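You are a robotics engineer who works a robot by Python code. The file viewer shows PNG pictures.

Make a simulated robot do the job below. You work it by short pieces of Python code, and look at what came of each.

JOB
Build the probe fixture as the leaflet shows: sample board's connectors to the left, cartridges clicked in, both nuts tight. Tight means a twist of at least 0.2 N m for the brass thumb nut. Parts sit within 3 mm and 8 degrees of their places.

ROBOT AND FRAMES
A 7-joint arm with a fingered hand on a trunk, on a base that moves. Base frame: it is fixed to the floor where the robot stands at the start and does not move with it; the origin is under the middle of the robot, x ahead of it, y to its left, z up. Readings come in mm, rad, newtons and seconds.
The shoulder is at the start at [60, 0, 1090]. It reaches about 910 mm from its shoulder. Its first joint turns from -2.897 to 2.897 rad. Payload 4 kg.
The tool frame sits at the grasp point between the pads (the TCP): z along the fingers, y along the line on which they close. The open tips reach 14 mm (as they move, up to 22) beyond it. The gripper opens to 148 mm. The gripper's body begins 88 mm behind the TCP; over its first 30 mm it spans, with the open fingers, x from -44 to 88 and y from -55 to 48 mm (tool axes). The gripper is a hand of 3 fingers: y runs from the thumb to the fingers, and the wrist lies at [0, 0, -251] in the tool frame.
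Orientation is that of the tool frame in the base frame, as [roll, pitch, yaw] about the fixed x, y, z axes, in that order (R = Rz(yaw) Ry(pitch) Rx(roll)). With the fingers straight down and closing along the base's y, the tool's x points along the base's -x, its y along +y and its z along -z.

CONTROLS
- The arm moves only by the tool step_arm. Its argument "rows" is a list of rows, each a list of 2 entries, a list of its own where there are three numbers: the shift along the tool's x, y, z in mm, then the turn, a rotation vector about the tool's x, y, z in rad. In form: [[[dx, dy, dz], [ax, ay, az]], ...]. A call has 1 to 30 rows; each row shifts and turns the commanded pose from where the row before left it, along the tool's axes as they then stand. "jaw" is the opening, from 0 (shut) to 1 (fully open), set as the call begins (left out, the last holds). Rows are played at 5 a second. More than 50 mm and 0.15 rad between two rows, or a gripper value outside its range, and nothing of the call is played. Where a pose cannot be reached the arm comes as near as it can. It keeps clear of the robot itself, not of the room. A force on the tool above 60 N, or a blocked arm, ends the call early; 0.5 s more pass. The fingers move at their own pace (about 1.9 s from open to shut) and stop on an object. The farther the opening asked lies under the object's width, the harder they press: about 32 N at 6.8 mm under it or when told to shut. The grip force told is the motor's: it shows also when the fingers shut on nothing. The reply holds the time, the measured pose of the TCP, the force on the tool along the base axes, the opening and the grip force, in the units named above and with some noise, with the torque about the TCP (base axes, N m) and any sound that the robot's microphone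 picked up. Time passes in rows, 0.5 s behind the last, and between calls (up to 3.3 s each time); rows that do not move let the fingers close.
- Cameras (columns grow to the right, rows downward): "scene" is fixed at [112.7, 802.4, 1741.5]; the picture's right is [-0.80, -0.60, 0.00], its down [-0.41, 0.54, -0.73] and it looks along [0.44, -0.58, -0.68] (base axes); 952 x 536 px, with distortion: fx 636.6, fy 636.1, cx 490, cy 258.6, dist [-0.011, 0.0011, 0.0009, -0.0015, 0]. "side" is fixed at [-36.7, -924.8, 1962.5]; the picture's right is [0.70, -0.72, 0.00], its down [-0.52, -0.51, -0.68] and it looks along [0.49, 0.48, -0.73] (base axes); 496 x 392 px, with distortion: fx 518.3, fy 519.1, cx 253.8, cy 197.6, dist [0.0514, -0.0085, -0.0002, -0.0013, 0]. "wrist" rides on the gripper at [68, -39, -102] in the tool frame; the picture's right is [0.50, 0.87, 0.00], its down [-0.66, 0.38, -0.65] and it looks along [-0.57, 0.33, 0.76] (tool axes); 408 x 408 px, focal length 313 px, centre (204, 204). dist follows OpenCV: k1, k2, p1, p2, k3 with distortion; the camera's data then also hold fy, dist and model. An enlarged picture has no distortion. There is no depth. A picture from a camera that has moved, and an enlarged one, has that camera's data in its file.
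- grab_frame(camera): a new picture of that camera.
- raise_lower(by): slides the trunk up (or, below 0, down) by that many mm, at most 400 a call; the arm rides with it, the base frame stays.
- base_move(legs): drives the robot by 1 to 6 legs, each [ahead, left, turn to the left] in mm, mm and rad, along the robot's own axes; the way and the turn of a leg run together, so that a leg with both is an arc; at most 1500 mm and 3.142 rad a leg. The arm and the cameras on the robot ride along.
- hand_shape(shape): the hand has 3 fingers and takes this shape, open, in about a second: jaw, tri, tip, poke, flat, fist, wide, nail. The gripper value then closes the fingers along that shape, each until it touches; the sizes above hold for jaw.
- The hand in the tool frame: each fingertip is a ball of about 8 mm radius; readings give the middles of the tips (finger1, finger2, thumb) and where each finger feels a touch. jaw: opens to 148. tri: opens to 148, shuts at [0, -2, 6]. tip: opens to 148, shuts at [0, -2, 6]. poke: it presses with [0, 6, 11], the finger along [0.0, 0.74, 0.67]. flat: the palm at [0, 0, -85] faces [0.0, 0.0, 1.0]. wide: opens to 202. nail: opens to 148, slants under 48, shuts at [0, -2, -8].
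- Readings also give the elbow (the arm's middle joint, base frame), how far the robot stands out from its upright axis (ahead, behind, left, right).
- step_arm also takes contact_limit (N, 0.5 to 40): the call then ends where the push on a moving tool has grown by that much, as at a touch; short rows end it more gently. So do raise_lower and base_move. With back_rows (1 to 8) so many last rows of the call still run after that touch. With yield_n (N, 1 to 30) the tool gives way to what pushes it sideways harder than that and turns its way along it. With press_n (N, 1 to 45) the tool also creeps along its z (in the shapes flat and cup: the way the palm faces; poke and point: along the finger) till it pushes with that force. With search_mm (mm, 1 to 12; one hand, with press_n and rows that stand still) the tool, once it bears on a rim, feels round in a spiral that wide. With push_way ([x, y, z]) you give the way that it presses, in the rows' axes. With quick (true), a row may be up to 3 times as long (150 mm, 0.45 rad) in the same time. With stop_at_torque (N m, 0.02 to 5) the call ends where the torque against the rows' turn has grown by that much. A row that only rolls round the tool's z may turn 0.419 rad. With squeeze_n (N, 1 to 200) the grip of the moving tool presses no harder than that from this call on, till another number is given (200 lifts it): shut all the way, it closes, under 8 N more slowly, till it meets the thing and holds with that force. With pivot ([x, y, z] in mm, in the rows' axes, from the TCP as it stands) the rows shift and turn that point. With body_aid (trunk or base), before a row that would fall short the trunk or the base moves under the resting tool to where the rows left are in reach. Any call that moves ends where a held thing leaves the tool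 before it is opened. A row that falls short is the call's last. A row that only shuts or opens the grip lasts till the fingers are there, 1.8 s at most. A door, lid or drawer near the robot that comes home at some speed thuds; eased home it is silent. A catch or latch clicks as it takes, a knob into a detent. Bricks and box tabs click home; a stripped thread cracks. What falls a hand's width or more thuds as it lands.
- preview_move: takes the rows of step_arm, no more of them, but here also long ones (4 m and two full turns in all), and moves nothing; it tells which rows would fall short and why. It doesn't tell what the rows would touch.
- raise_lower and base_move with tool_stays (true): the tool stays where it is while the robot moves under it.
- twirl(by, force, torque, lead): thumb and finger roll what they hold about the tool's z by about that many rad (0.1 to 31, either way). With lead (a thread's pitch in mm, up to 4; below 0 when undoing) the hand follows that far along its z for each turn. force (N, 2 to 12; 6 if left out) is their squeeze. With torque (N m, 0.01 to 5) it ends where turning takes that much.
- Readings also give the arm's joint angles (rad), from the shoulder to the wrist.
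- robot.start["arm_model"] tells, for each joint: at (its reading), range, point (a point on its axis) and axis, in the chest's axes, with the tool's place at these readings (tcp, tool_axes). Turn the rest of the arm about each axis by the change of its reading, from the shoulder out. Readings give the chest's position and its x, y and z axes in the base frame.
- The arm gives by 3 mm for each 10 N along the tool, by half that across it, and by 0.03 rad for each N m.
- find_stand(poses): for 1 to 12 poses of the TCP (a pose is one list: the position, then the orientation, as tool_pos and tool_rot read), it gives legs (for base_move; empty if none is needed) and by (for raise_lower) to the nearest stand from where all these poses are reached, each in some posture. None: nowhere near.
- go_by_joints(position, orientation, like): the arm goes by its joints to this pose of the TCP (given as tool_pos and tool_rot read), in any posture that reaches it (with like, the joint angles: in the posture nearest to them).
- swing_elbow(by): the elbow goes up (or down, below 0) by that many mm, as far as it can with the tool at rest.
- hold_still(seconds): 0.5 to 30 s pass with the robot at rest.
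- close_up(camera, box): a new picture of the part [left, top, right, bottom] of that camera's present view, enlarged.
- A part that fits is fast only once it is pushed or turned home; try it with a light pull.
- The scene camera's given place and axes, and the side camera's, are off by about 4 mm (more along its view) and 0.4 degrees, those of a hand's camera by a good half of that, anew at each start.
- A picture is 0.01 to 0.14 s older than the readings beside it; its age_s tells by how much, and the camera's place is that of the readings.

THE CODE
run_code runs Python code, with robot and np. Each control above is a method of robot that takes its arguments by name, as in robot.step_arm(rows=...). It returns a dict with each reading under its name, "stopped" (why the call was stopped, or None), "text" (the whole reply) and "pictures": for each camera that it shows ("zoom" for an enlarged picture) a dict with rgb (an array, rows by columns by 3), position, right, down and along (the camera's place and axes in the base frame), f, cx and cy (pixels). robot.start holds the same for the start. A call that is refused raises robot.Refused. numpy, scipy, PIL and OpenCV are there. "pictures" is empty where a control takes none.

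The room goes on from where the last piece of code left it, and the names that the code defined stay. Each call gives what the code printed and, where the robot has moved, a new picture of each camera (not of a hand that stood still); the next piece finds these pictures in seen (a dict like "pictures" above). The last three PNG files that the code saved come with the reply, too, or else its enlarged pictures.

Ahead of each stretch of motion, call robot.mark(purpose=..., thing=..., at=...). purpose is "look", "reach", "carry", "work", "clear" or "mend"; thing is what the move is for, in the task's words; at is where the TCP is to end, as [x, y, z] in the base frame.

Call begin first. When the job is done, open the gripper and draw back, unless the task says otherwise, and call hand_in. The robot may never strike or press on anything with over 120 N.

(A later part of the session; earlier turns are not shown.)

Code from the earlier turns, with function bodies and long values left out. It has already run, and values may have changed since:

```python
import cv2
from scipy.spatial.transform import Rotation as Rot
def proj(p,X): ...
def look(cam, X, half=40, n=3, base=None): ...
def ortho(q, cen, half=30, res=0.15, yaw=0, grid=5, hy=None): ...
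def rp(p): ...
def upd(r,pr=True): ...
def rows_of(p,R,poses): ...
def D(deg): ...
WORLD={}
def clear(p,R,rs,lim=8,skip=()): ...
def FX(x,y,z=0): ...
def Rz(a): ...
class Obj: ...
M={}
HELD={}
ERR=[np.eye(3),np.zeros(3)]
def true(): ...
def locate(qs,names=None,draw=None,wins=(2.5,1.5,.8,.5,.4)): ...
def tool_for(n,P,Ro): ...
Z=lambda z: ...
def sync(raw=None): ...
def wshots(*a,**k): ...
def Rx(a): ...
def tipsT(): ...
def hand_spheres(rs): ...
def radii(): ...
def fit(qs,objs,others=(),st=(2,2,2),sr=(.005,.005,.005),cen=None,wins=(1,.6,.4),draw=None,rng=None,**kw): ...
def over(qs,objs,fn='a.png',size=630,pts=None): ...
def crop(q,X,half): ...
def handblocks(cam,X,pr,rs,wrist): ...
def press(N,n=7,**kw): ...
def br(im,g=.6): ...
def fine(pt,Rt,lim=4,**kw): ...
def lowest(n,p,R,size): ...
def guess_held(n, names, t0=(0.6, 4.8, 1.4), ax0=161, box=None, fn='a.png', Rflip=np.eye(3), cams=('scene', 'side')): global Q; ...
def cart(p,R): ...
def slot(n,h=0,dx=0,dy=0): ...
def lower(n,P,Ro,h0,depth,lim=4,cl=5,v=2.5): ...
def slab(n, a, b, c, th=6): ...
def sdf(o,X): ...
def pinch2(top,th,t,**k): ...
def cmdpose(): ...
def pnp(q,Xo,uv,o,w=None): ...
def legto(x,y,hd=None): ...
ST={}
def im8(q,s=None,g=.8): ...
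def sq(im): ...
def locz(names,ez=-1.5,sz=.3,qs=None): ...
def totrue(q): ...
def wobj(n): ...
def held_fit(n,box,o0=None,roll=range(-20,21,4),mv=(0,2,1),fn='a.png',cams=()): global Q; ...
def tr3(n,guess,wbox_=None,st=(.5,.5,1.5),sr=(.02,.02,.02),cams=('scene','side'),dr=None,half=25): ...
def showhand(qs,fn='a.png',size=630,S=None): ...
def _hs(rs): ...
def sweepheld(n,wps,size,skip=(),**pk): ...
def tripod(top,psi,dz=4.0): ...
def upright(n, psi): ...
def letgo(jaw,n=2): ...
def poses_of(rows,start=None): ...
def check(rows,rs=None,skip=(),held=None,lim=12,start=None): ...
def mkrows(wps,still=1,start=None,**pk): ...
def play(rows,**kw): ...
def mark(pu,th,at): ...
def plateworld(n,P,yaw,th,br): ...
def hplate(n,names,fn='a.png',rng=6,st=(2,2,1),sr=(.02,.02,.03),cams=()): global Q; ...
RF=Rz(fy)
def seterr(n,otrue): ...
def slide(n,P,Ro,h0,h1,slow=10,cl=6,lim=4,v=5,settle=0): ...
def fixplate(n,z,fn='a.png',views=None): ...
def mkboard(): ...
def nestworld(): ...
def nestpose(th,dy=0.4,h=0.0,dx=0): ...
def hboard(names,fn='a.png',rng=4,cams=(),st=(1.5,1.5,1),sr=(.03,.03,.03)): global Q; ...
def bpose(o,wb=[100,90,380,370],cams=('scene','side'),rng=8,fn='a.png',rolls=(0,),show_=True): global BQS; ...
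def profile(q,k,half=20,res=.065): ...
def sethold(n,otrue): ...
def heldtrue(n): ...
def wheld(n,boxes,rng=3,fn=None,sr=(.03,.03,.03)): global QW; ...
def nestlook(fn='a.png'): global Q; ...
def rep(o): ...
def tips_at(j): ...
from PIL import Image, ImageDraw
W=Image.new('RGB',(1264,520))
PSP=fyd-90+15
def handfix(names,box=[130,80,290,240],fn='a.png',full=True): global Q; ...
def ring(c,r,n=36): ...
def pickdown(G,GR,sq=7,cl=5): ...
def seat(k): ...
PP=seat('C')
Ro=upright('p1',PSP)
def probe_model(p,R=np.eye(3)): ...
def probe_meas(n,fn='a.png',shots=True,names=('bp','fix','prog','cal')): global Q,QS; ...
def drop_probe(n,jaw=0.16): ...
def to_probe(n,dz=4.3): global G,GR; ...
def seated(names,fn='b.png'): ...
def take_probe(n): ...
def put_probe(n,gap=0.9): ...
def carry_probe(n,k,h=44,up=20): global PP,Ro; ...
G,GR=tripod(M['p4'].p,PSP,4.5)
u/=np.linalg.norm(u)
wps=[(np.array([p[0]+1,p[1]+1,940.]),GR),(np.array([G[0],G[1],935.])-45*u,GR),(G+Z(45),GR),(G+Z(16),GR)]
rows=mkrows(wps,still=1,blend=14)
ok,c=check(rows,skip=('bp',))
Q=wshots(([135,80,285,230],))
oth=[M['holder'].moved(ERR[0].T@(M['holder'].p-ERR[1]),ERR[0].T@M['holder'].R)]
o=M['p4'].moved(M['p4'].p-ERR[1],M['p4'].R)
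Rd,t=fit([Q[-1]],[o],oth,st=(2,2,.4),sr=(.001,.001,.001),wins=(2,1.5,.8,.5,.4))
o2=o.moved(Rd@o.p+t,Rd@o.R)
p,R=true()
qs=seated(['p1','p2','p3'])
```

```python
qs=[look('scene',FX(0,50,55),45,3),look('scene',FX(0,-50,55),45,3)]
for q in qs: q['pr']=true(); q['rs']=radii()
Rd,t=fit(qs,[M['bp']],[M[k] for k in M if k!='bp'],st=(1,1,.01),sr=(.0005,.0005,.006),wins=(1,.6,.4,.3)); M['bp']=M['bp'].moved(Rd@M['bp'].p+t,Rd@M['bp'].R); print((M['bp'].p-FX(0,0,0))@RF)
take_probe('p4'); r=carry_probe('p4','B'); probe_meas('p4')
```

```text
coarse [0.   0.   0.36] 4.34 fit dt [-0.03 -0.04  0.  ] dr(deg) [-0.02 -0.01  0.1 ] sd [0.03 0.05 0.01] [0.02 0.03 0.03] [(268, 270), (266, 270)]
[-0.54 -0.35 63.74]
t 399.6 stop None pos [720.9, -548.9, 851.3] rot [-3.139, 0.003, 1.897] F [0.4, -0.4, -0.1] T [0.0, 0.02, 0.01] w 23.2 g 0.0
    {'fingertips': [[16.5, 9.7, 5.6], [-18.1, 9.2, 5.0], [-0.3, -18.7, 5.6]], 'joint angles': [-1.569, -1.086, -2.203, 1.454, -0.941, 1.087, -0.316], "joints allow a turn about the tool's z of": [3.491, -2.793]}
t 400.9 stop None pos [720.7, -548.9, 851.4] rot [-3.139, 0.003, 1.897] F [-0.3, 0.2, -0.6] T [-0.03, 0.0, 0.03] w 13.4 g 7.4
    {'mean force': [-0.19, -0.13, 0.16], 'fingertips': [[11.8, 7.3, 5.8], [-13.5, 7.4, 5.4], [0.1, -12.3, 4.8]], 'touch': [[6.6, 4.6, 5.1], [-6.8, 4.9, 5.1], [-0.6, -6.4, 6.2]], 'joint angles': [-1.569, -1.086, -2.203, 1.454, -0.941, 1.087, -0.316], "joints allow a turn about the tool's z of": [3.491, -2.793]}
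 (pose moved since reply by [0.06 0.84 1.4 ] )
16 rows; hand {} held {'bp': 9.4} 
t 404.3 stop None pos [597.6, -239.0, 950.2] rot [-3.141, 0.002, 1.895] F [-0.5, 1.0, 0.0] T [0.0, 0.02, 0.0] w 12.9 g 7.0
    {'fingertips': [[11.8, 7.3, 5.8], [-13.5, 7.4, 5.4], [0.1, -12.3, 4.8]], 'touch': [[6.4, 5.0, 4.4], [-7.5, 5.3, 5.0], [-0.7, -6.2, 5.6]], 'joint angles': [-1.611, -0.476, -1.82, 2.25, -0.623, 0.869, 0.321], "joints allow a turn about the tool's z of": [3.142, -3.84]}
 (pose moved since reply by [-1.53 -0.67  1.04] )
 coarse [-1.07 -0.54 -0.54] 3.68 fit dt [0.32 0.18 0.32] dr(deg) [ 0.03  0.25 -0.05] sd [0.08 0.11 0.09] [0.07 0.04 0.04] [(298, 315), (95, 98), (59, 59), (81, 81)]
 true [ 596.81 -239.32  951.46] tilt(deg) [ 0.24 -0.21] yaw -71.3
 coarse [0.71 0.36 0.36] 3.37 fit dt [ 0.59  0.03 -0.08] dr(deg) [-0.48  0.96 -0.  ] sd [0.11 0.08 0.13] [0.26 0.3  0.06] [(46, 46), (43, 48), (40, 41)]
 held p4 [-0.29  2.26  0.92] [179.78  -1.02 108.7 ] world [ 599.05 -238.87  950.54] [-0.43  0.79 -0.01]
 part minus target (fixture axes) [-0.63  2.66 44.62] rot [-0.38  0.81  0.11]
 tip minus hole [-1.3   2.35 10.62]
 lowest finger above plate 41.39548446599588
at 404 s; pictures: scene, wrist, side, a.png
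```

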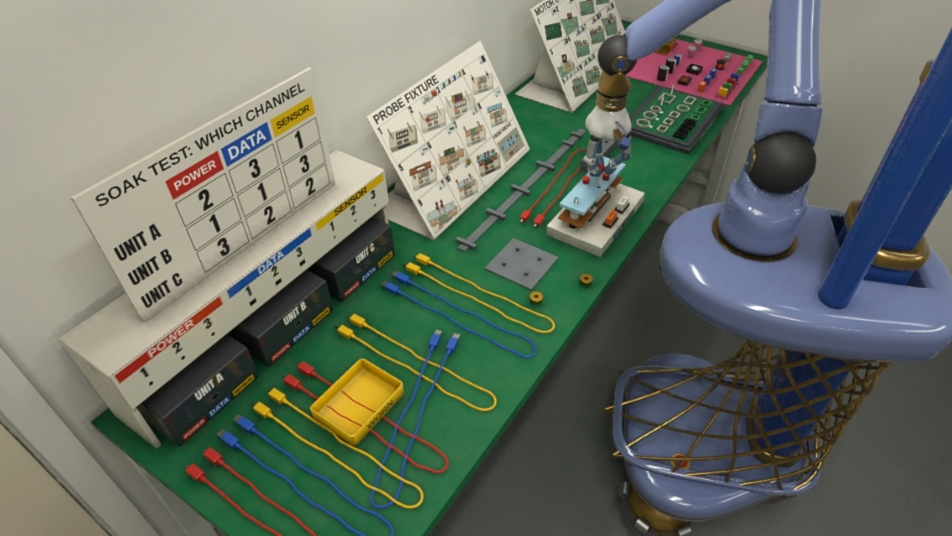

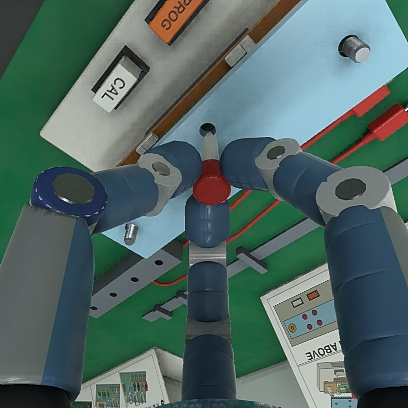

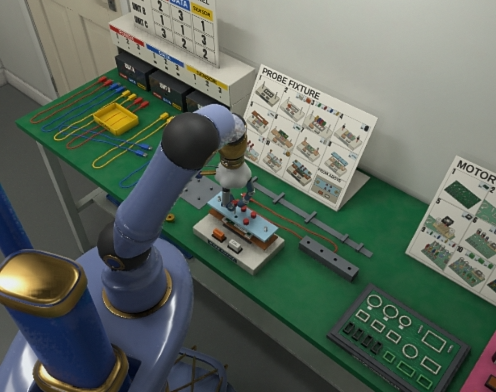

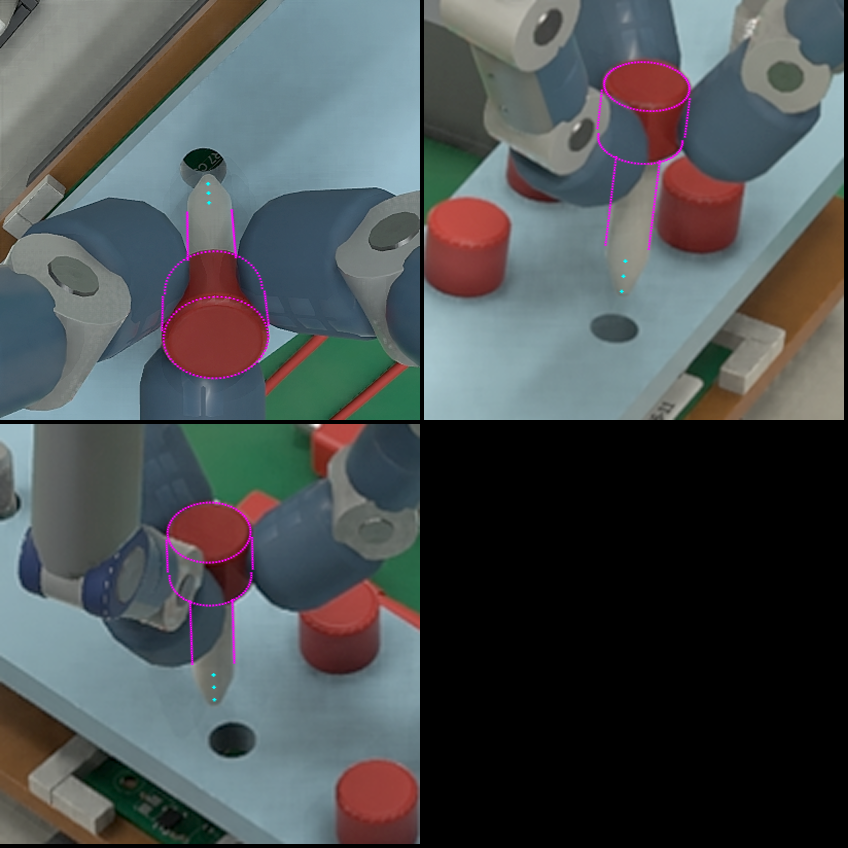

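```python
def fitplate():
    qs=[look('scene',FX(0,50,55),45,3),look('side',FX(0,-75,55),40,3),look('side',FX(0,70,55),40,3)]
    for q in qs: q['pr']=true(); q['rs']=radii()
    Rd,t=fit(qs,[M['bp']],[M[k] for k in M if k!='bp' and k not in HELD],st=(1,1,1),sr=(.002,.002,.006),wins=(1,.6,.4,.3)); M['bp']=M['bp'].moved(Rd@M['bp'].p+t,Rd@M['bp'].R); print('plate',(M['bp'].p-FX(0,0,0))@RF,np.degrees(Rot.from_matrix(RF.T@M['bp'].R).as_rotvec()))
fitplate(); PP=seat('B'); probe_meas('p4')
r=put_probe('p4',gap=1.0)
```

```text
coarse [ 0.36 -0.36 -0.36] 4.15 fit dt [-0.15 -0.11  0.06] dr(deg) [-0.03 -0.05 -0.02] sd [0.04 0.05 0.05] [0.04 0.08 0.04] [(226, 227), (194, 194), (150, 150)]
plate [-0.37 -0.83 63.44] [-0.05 -0.05  0.09]
 coarse [-1.07 -0.   -0.54] 3.79 fit dt [ 0.1  -0.01  0.62] dr(deg) [0.07 0.19 0.02] sd [0.08 0.1  0.08] [0.06 0.04 0.03] [(292, 312), (95, 95), (55, 56), (81, 81)]
 true [ 597.04 -239.66  951.16] tilt(deg) [ 0.18 -0.24] yaw -71.37
 coarse [-0.36  0.36  0.71] 3.56 fit dt [ 0.04 -0.16 -0.19] dr(deg) [ 0.32  0.21 -0.  ] sd [0.1  0.08 0.12] [0.24 0.28 0.06] [(51, 51), (46, 50), (42, 43)]
 held p4 [-0.01  2.02  0.4 ] [-179.9    -1.23  108.69] world [ 598.95 -239.02  950.76] [-0.15  1.06 -0.07]
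 part minus target (fixture axes) [-0.91  3.   45.14] rot [-0.08  1.06  0.04]
 tip minus hole [-1.79  2.93 11.14]
 lowest finger above plate 41.3881878500315
 end clearance {'p1': (0.2, 'f2'), 'p2': (6.4, 'f2'), 'p3': (5.3, 'f2')}
t 406.4 stop None pos [599.1, -243.7, 911.0] rot [3.122, 0.002, 1.896] F [-0.8, 0.7, 1.3] T [-0.03, 0.05, 0.03] w 12.7 g 6.8
    {'fingertips': [[11.8, 7.3, 5.8], [-12.3, 6.4, 4.9], [0.1, -12.3, 4.8]], 'touch': [[6.6, 5.2, 5.6], [-7.0, 4.2, 4.8], [0.6, -6.0, 6.2]], 'joint angles': [-1.719, -0.536, -1.97, 2.295, -0.757, 0.752, 0.412], "joints allow a turn about the tool's z of": [2.967, -3.84]}
 (pose moved since reply by [0.22 0.49 0.44] )
 coarse [-0.    0.54  0.54] 3.35 fit dt [ 0.44  0.1  -0.04] dr(deg) [-0.01  0.44 -0.12] sd [0.06 0.08 0.09] [0.06 0.04 0.03] [(305, 312), (72, 73), (49, 49), (4, 4), (74, 74)]
 true [ 598.88 -243.84  910.94] tilt(deg) [1.53 0.12] yaw -71.36
 coarse [ 0.36  0.36 -0.36] 3.53 fit dt [-0.05 -0.19  0.23] dr(deg) [0.53 1.29 0.  ] sd [0.1  0.08 0.13] [0.7  0.68 0.06] [(35, 36), (27, 31), (29, 30)]
 held p4 [0.06 2.36 0.54] [-179.38   -2.52  108.69] world [ 601.11 -243.03  910.46] [ 0.74  0.99 -0.05]
 part minus target (fixture axes) [ 0.99 -1.14  4.84] rot [0.81 0.94 0.06]
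 tip minus hole [  0.21  -0.48 -29.15]
 lowest finger above plate 1.3281201883681888
at 406 s; pictures: scene, wrist, side, a.png
```

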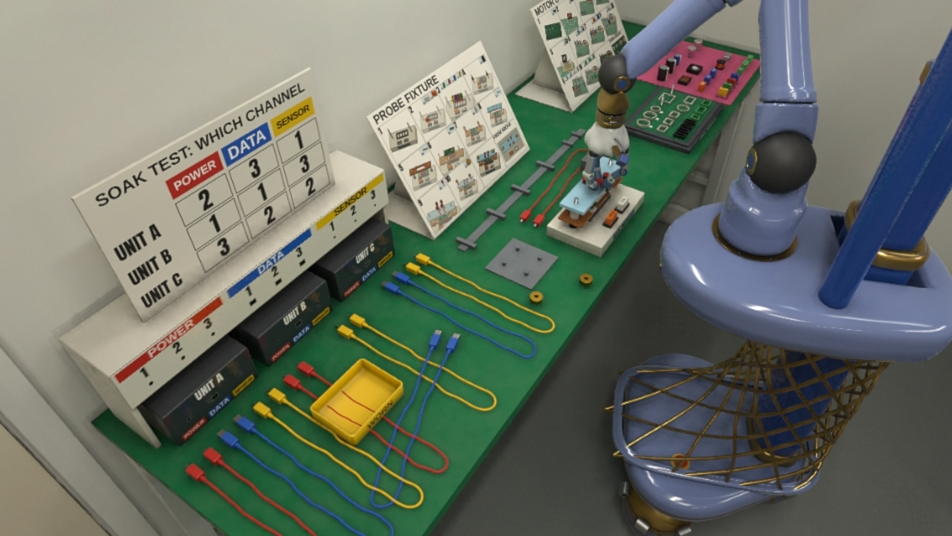

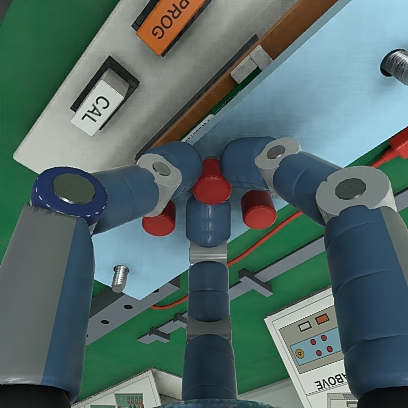

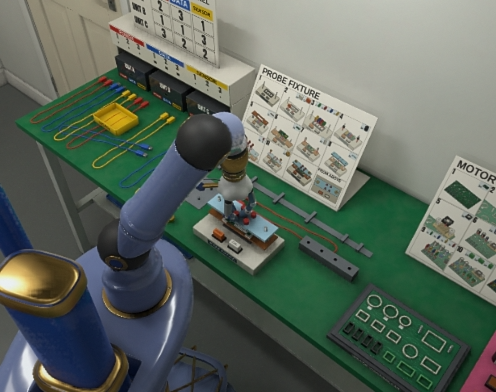

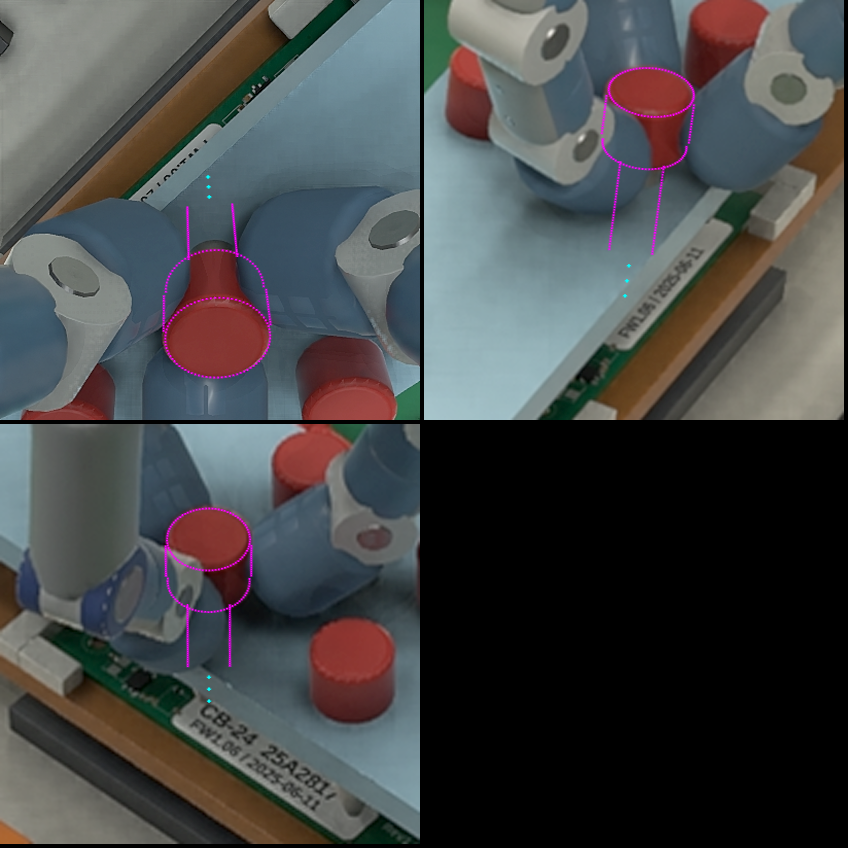

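```python
print(M['n1'].p,M['n2'].p,WORLD['n1'],WORLD['n2'])
qs=[crop(look('scene',M[k].p-Z(6),25,4),M[k].p-Z(6),26) for k in('n1','n2')]
pts=np.vstack([ring(M[k].p-Z(d),rr,24) for k in('n1','n2') for d,rr in((0,4.5),(15,13.7))])
over(qs,[],'a.png',630)
over(qs,[M['n1'],M['n2']],'b.png',630,pts=pts)
qs2=[crop(ST[k][1],M[k].p-Z(6),26) for k in('n1','n2')]
over(qs2,[],'c.png',630)
```

```text
[511.06 -53.11 814.46] [564.82  50.26 814.39] ('c', array([511.06, -53.11, 806.96]), array([14. ,  7.5]), 0) ('c', array([564.82,  50.26, 806.89]), array([14. ,  7.5]), 0)
at 406 s; pictures: a.png, b.png, c.png
```

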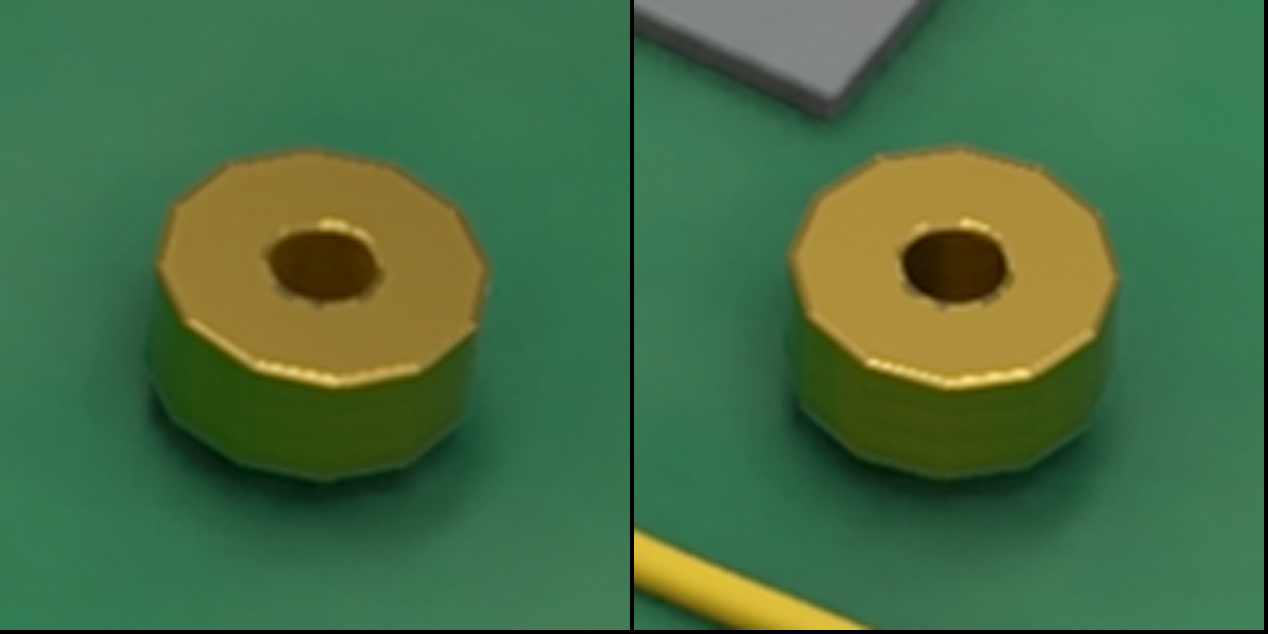

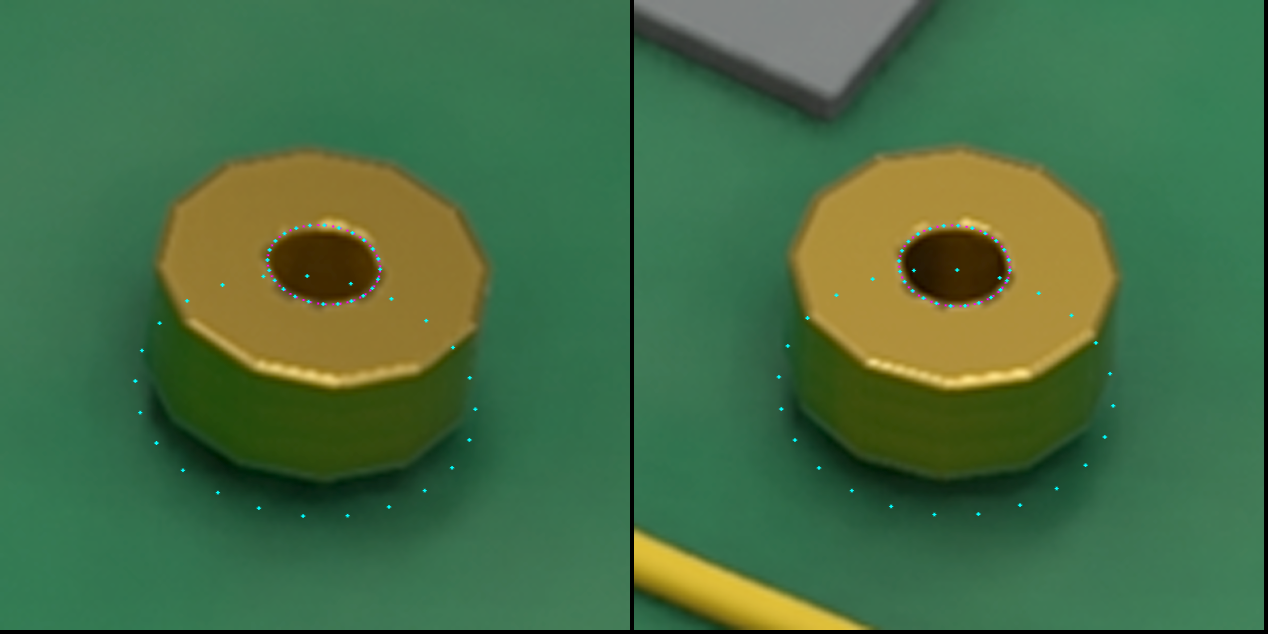

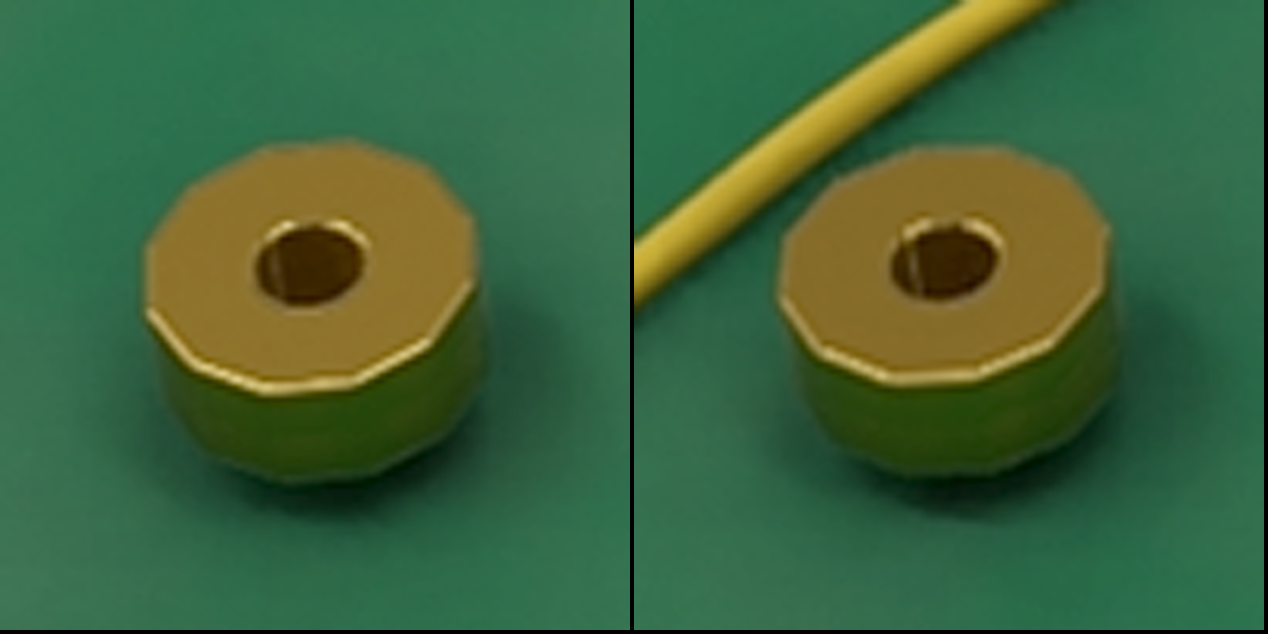

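```python
def nut_model(p,R,rc=13.5,h=11.5):
    o=Obj(np.array(p,float),R); o.cyl([0,0],rc*.97,-h,0,top=False,bot=False,sil=False); o.hole([0,0,-.2],4.45)
    V=[np.array([np.cos(a),np.sin(a),0]) for a in np.arange(13)*np.pi/6]
    for i in range(12):
        for z,r in((-.25,rc-.15),(-h,rc-.1)):
            A=V[i]*r+Z(z); B=V[i+1]*r+Z(z); o.segs.append((A+.1*(B-A),B-.1*(B-A)))
    return o
NQ={}
for k in('n1','n2'):
    qs=[look('scene',M[k].p-Z(6),25,4),dict(ST[k][1]),dict(ST[k][0])]
    for q in qs: q['pr']=true(); q['rs']=radii()
    NQ[k]=qs
    # yaw from the outline of the bright top face
    im=ortho(qs[0],M[k].p,18,0.1,0,0).astype(float); m=(im[...,0]>im[...,1]*1.08)&(im[...,0]>90)
    yy,xx=np.nonzero(m); X=-(yy+.5)*.1+18; Y=-(xx+.5)*.1+18; a=np.arctan2(Y,X); rr=np.hypot(X,Y)
    b=((np.degrees(a)%360)//3).astype(int); rm=np.array([np.percentile(rr[b==i],99.5) for i in range(120)]); an=np.radians((np.arange(120)+.5)*3)
    c=(rm*np.exp(12j*an)).mean(); yaw=np.angle(c)/12; print(k,'mean r',rm.mean(),'amp',2*abs(c),'corner az',np.degrees(yaw))
    o=nut_model(M[k].p,Rz(yaw)); dr={}
    Rd,t=fit(qs[:2],[o],[],st=(1,1,1),sr=(.002,.002,.06),wins=(.8,.6,.4,.3),draw=dr); o=o.moved(Rd@o.p+t,Rd@o.R); print(o.p,np.degrees(rp(o.R))); M[k]=o
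over([crop(q,M[k].p-Z(6),22) for k in('n1','n2') for q in NQ[k][:2]],[M['n1'],M['n2']],'a.png',500)
```

```text
n1 mean r 12.888916208339344 amp 0.1850196040561569 corner az 5.895299370730646
 coarse [0. 0. 0.] 4.07 fit dt [0.06 0.07 0.2 ] dr(deg) [-0.   -0.03 -0.06] sd [0.08 0.09 0.1 ] [0.11 0.11 1.95] [(74, 74), (74, 74)]
[511.13 -53.03 814.67] [-0.01 -0.03  5.84]
n2 mean r 13.046780437173224 amp 0.17558059331608386 corner az 1.512632627196274
 coarse [0.   0.   0.36] 4.11 fit dt [ 0.02  0.1  -0.03] dr(deg) [ 0.01 -0.02  0.27] sd [0.09 0.09 0.11] [0.11 0.11 1.92] [(74, 74), (73, 74)]
[564.84  50.36 814.71] [ 0.01 -0.02  1.78]
at 406 s; pictures: a.png
```

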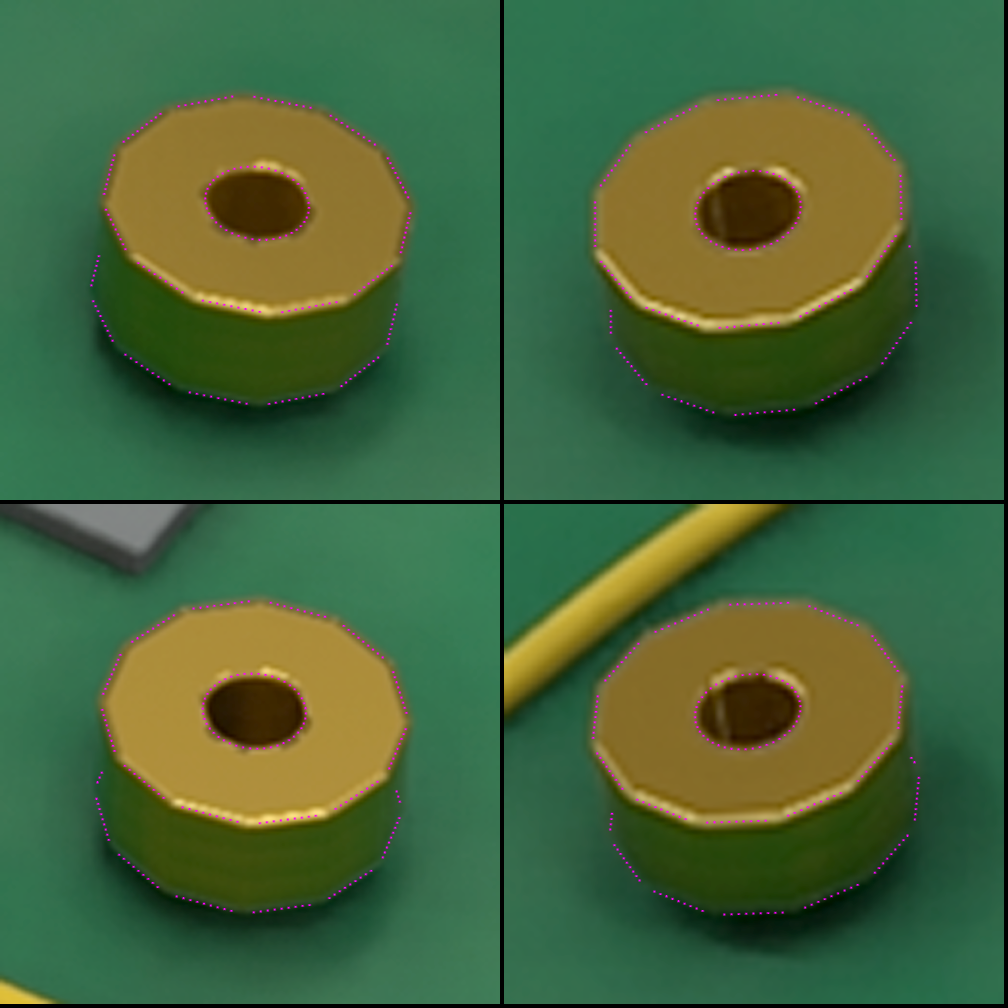

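```python
drop_probe('p4',jaw=0.145)
sync(); p,R=true()
PSN=20.8; G,GR=tripod(M['n1'].p,PSN,3.0)
w2=(np.array([p[0]-18,p[1]+35,952.]),D(PSP+15))
rows=mkrows([(np.array([p[0]+1,p[1]+1,942.]),D(PSP)),w2],still=0,blend=12,v1=20); ok,c=check(rows,skip=('bp',)); print(clear(*w2,tips_at(1.),30))
r=play(rows)
mark('reach','brass nut',G)
r=upd(robot.hand_shape(shape='tip'))
qs=seated(['p1','p2','p3','p4'])
```

```text
t 407.7 stop None pos [599.1, -244.0, 911.0] rot [3.122, 0.002, 1.896] F [-0.1, -0.2, -0.6] T [0.03, -0.03, 0.03] w 20.6 g 0.1
    {'mean force': [-0.28, 0.28, -0.02], 'fingertips': [[16.0, 8.5, 5.9], [-16.5, 9.1, 5.2], [0.6, -17.9, 6.6]], 'joint angles': [-1.721, -0.536, -1.97, 2.297, -0.759, 0.752, 0.412], "joints allow a turn about the tool's z of": [2.967, -3.84]}
 (pose moved since reply by [0.37 0.55 0.4 ] )
5 rows; hand {'p1': (3.8, 'f2'), 'p2': (7.5, 'f2'), 'p3': (5.3, 'f2'), 'p4': (1.5, 'f1')} held {} 
{}
t 409.2 stop None pos [582.5, -210.1, 952.6] rot [-3.137, -0.002, 2.155] F [0.1, -0.4, -1.1] T [-0.04, 0.02, 0.03] w 21.7 g 0.0
    {'fingertips': [[17.2, 10.5, 6.2], [-16.5, 9.1, 5.2], [0.3, -19.0, 6.0]], 'joint angles': [-1.641, -0.485, -1.749, 2.286, -0.639, 0.878, 0.182], "joints allow a turn about the tool's z of": [3.316, -3.665]}
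t 410.1 stop None pos [582.7, -210.3, 952.5] rot [-3.136, -0.003, 2.15] F [0.0, 0.0, -0.4] T [-0.05, -0.04, 0.03] w 139.3 g 0.0
    {'fingertips': [[69.7, 39.6, 7.4], [-70.0, 39.8, 6.0], [-0.4, -80.9, 5.8]], 'joint angles': [-1.641, -0.485, -1.749, 2.286, -0.637, 0.878, 0.182]}
at 410 s; pictures: scene, wrist, side, b.png
```

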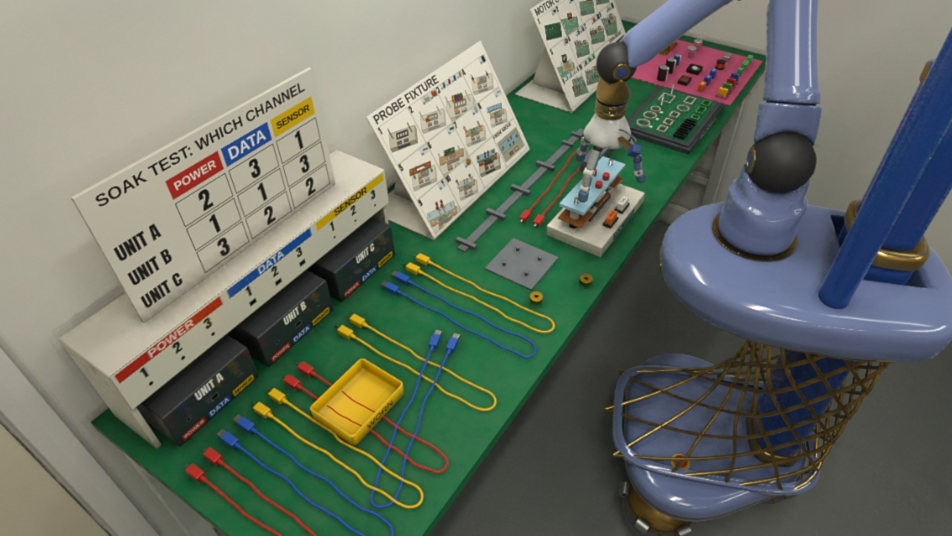

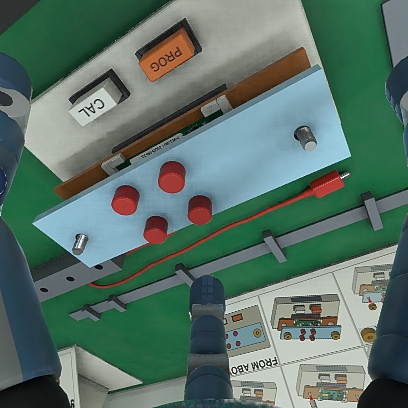

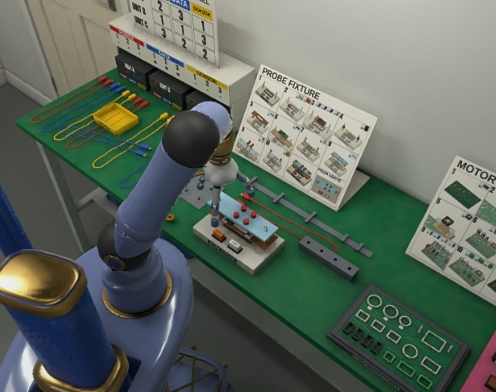

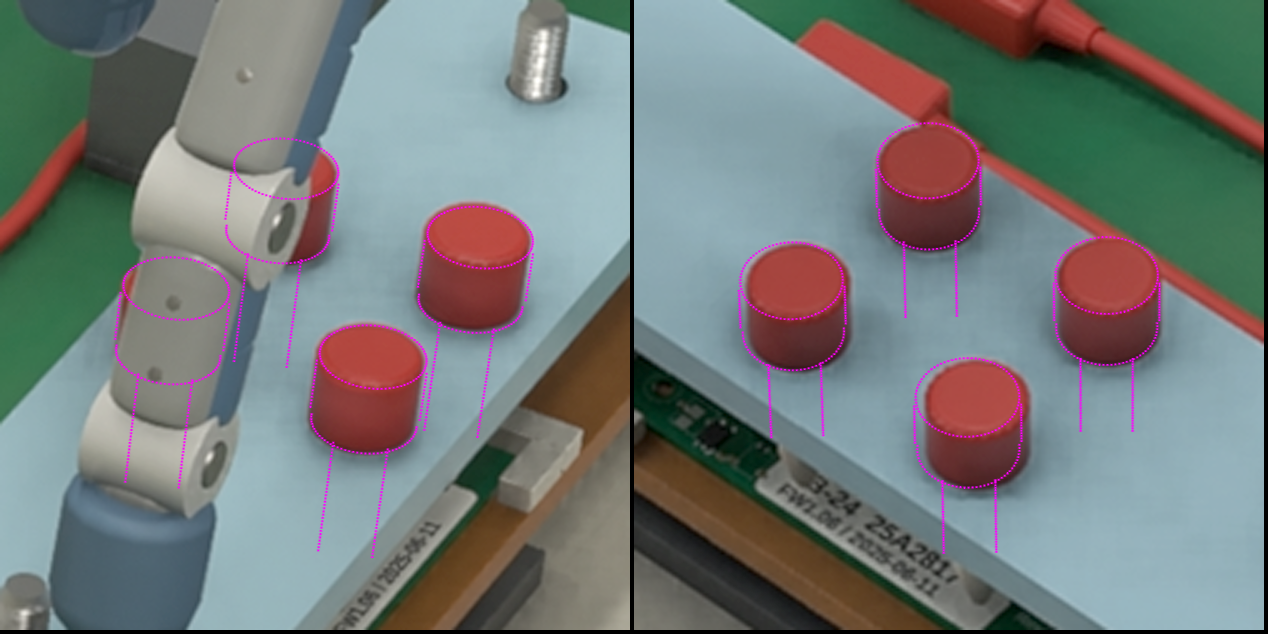

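```python
Q=wshots(([0,0,204,204],[204,0,408,204],[0,204,204,408],[204,204,408,408],[272,102,340,170],[46,208,114,276]))
locate(Q[:4],['bp','fix','prog','cal','op'],wins=(1.5,1,.6,.4))
q=totrue(Q[4]); P0=FX(0,85,0); d=q['position']-P0; d[2]=0; d/=np.linalg.norm(d); e=np.cross([0,0,1],d)
zs=np.arange(58,82,.04); ss=np.arange(-6,6,.04); S,Zz=np.meshgrid(ss,zs[::-1]); rad=np.sqrt(np.maximum(16-S**2,0))
X=P0+S.ravel()[:,None]*e+rad.ravel()[:,None]*d+Zz.ravel()[:,None]*np.array([0,0,1.])
uv=proj(q,X).astype('float32')-.5; im=cv2.remap(np.asarray(q['rgb']),uv[:,0].reshape(S.shape),uv[:,1].reshape(S.shape),cv2.INTER_CUBIC)
prof=im[:,100:200].astype(float).mean((1,2)); zz=zs[::-1]; m=(zz>64.5)&(zz<75.5); pr=prof[m]-np.polyval(np.polyfit(zz[m],prof[m],3),zz[m])
per=np.arange(.7,3,.01); A=[abs((pr*np.exp(2j*np.pi*zz[m]/p_)).mean()) for p_ in per]; print('pitch',per[np.argmax(A)],max(A))
im=im8(im) if im.dtype!=np.uint8 else im
for z in range(58,82,2): y=int((82-z)/.04); cv2.line(im,(0,y),(12,y),(255,0,255),1); cv2.putText(im,str(z),(14,y+4),0,.4,(255,255,0))
W=Image.new('RGB',(1200,600)); W.paste(Image.fromarray(im),(0,0)); W.paste(Image.fromarray(im8(Q[4]['rgb'])).resize((440,440)),(305,0)); W.paste(Image.fromarray(im8(Q[5]['rgb'])).resize((440,440)),(750,0)); W.save('a.png')
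p,R=true()
wps=[(np.array([525,-90,945.]),D(-10)),(G+Z(60),GR),(G+Z(18),GR)]
rows=mkrows(wps,still=1)
for j in(1.,.6,.26): print(check(rows,rs=tips_at(j),lim=15))
```

```text
(pose moved since reply by [-1.96 -0.09  0.56] )
 coarse [-1.61 -0.54  1.07] 3.61 fit dt [ 0.55 -0.21 -0.03] dr(deg) [-0.    0.19 -0.1 ] sd [0.11 0.11 0.11] [0.06 0.05 0.03] [(523, 533), (182, 189), (87, 88), (3, 3)]
 true [ 581.8  -209.64  952.02] tilt(deg) [-0.03 -0.03] yaw -56.62
pitch 1.2600000000000005 0.8363692458591674
Traceback (most recent call last):
  File "code217", line 11, in <module>
    W=Image.new('RGB',(1200,600)); W.paste(Image.fromarray(im),(0,0)); W.paste(Image.fromarray(im8(Q[4]['rgb'])).resize((440,440)),(305,0)); W.paste(Image.fromarray(im8(Q[5]['rgb'])).resize((440,440)),(750,0)); W.save('a.png')
                                                                                               ~~~^^^^^^^^^^^^^
  File "code109", line 6, in im8
    im=np.asarray(q['rgb']).astype(float)
                  ~^^^^^^^
IndexError: only integers, slices (`:`), ellipsis (`...`), numpy.newaxis (`None`) and integer or boolean arrays are valid indices
at 410 s; pictures: 2619_zoom.png, 2620_zoom.png, 2621_zoom.png
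```

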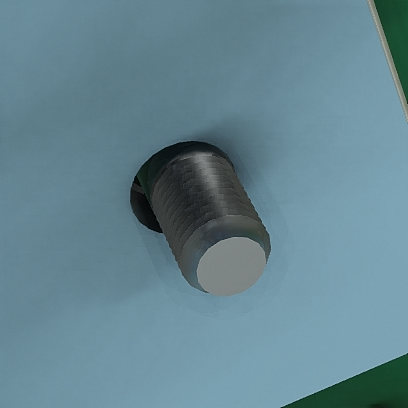

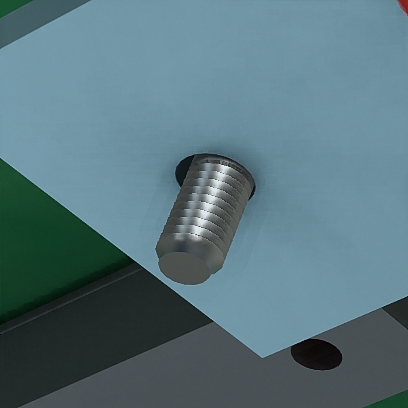

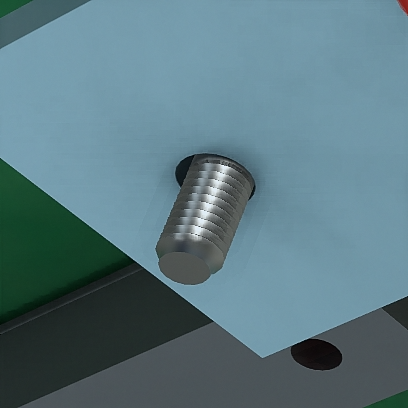

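```python
p,R=true()
wps=[(np.array([522,-85,948.]),D(-5)),(G+Z(60),GR),(G+Z(17),GR)]
rows=mkrows(wps,still=1)
res=[check(rows,rs=tips_at(j),lim=15) for j in(1.,.6,.26)]; print(res)
if all(a for a,b in res):
    r=play(rows,jaw=0.26)
    Q=wshots(([135,80,285,230],))
    ERR[0]=np.eye(3); ERR[1]=np.array([0.3,0.3,-1.0])
    o=M['n1'].moved(M['n1'].p-ERR[1],M['n1'].R); dr={}
    Rd,t=fit([Q[-1]],[o],[],st=(2,2,2),sr=(.003,.003,.03),wins=(2,1.5,.8,.5,.4),draw=dr); o2=o.moved(Rd@o.p+t,Rd@o.R); ERR[1]=M['n1'].p-o2.p
    print(ERR[1],true()[0]-G,np.degrees(rp(o2.R)))
    p,R=true(); q2=crop(look('scene',M['n1'].p,40,3),M['n1'].p+Z(8),55)
    over([Q[-1]],[o2],'a.png',630); q2['pr']=true(); q2['rs']=radii(); showhand([q2],'b.png')
```

```text
16 rows; hand {'base': (-4.8, 'th')} held {} 
16 rows; hand {} held {} 
16 rows; hand {'n1': (11.0, 'f1')} held {} 
[(True, -4.8), (True, 99), (True, 11.0)]
t 413.6 stop None pos [509.2, -52.3, 835.9] rot [3.14, -0.003, -2.777] F [-0.2, 0.0, 0.6] T [0.0, 0.0, 0.01] w 39.4 g 0.1
    {'fingertips': [[23.0, 13.7, 6.5], [-22.9, 14.1, 4.8], [0.8, -27.2, 5.5]], 'joint angles': [-2.431, -0.831, -2.039, 2.36, -1.222, 0.775, -0.168], "joints allow a turn about the tool's z of": [3.491, -2.967]}
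 (pose moved since reply by [ 1.24 -0.66 -0.01] )
 coarse [-0.57 -1.14 -0.57] 3.99 fit dt [-0.28 -0.18  0.85] dr(deg) [ 0.05 -0.05  0.1 ] sd [0.12 0.15 0.31] [0.16 0.16 1.05] [(73, 73)]
[ 1.15  1.62 -1.28] [ 0.46  1.7  17.14] [ 0.04 -0.09  5.94]
at 414 s; pictures: scene, wrist, side, a.png, b.png
```

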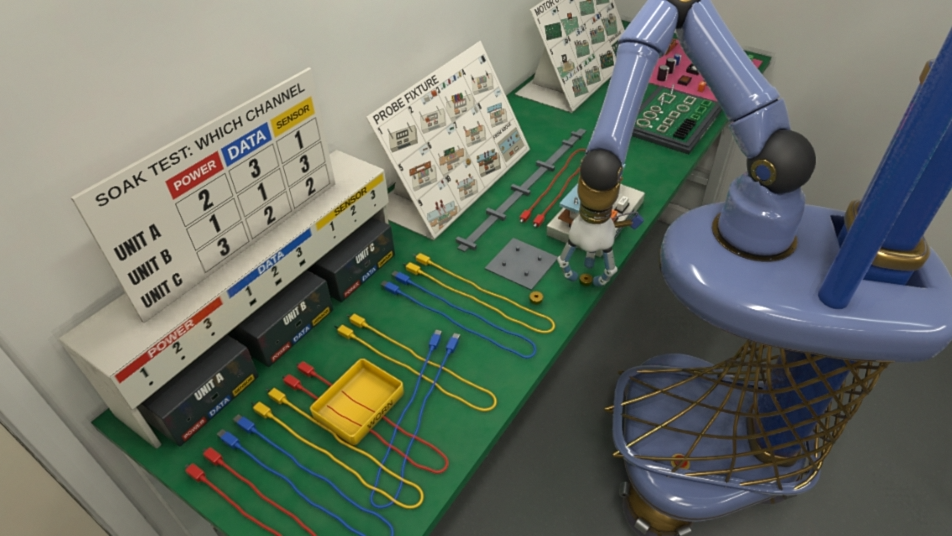

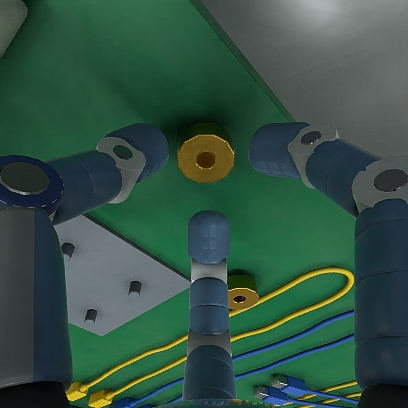

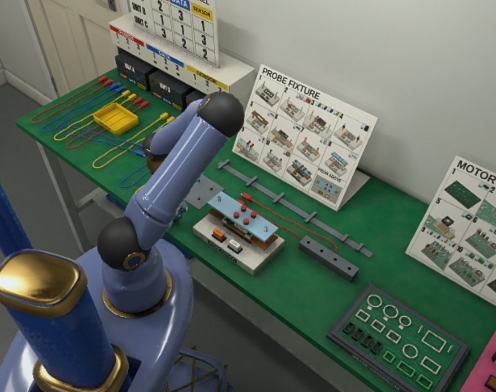

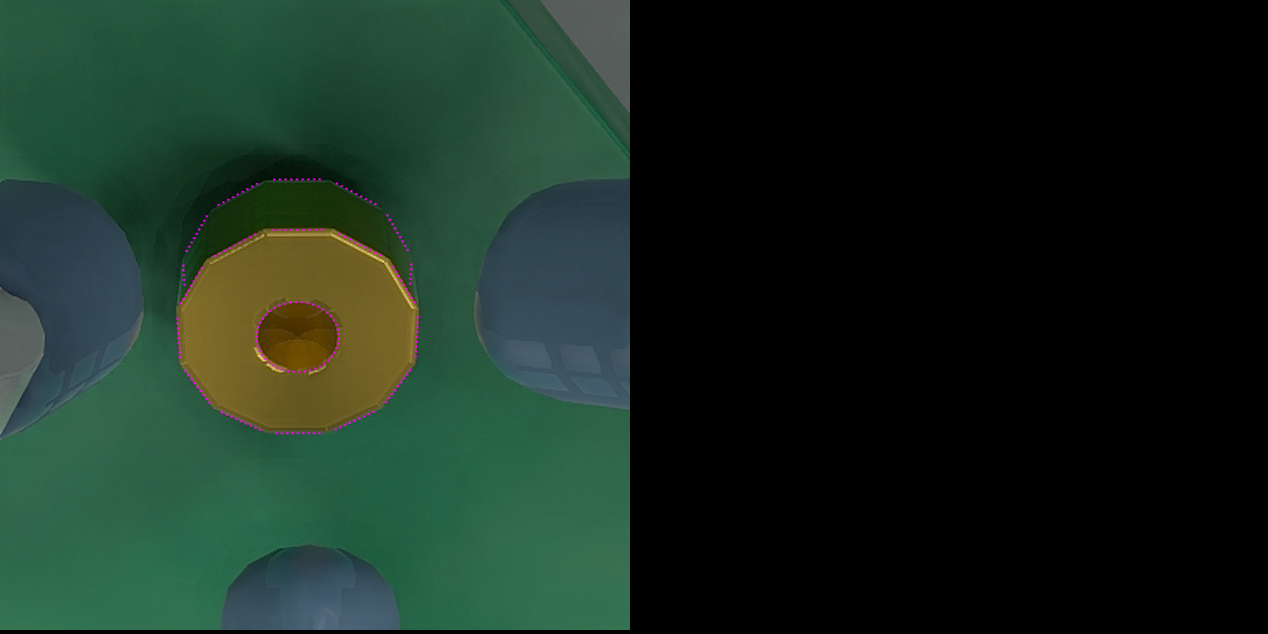

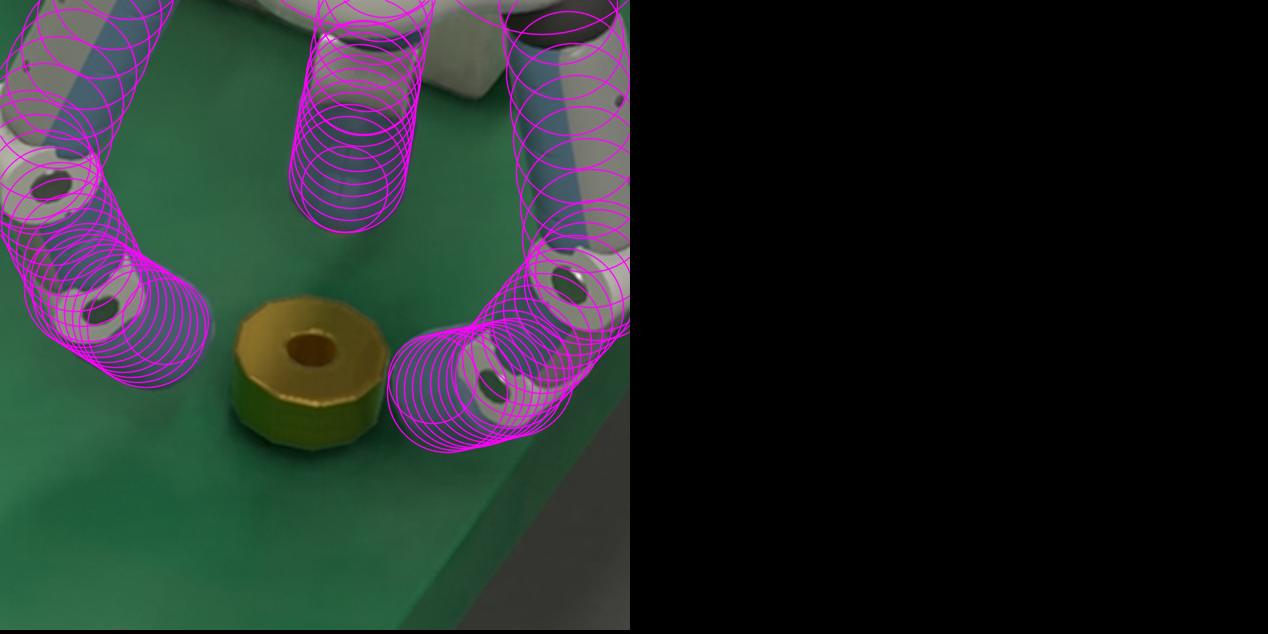

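```python
p,R=true(); G,GR=tripod(M['n1'].p,PSN,3.2); h=p[2]-G[2]
r=upd(robot.step_arm(rows=rows_of(p,R,[(G+Z(h*.6),GR),(G+Z(h*.3),GR),(G+Z(h*.1),GR),(G,GR)]),contact_limit=3))
Q=wshots(([135,100,285,250],))
o=M['n1'].moved(M['n1'].p-ERR[1],M['n1'].R)
Rd,t=fit([Q[-1]],[o],[],st=(2,2,1),sr=(.003,.003,.03),wins=(2,1.5,.8,.5,.4)); o2=o.moved(Rd@o.p+t,Rd@o.R); ERR[1]=M['n1'].p-o2.p
print(ERR[1],true()[0]-G)
q2=crop(look('scene',M['n1'].p,40,3),M['n1'].p,45); q2['pr']=true(); q2['rs']=radii(); showhand([q2],'b.png'); over([Q[-1]],[o2],'a.png',630)
```

```text
t 414.8 stop None pos [509.4, -53.3, 817.6] rot [3.14, -0.003, -2.779] F [-0.2, 0.2, -0.2] T [0.01, -0.03, -0.03] w 39.4 g 0.1
    {'fingertips': [[23.0, 13.7, 6.5], [-22.9, 14.1, 4.8], [0.8, -27.2, 5.5]], 'joint angles': [-2.468, -0.864, -2.096, 2.361, -1.293, 0.75, -0.117], "joints allow a turn about the tool's z of": [3.491, -2.967]}
 (pose moved since reply by [-0.42  0.33  1.23] )
 coarse [-0.    2.29 -1.14] 4.09 fit dt [-0.59 -0.9   1.58] dr(deg) [ 0.08 -0.08  0.12] sd [0.12 0.14 0.24] [0.16 0.16 1.03] [(73, 73)]
[ 1.74  0.23 -1.72] [-0.41  0.3  -0.16]
at 415 s; pictures: scene, wrist, side, b.png, a.png
```

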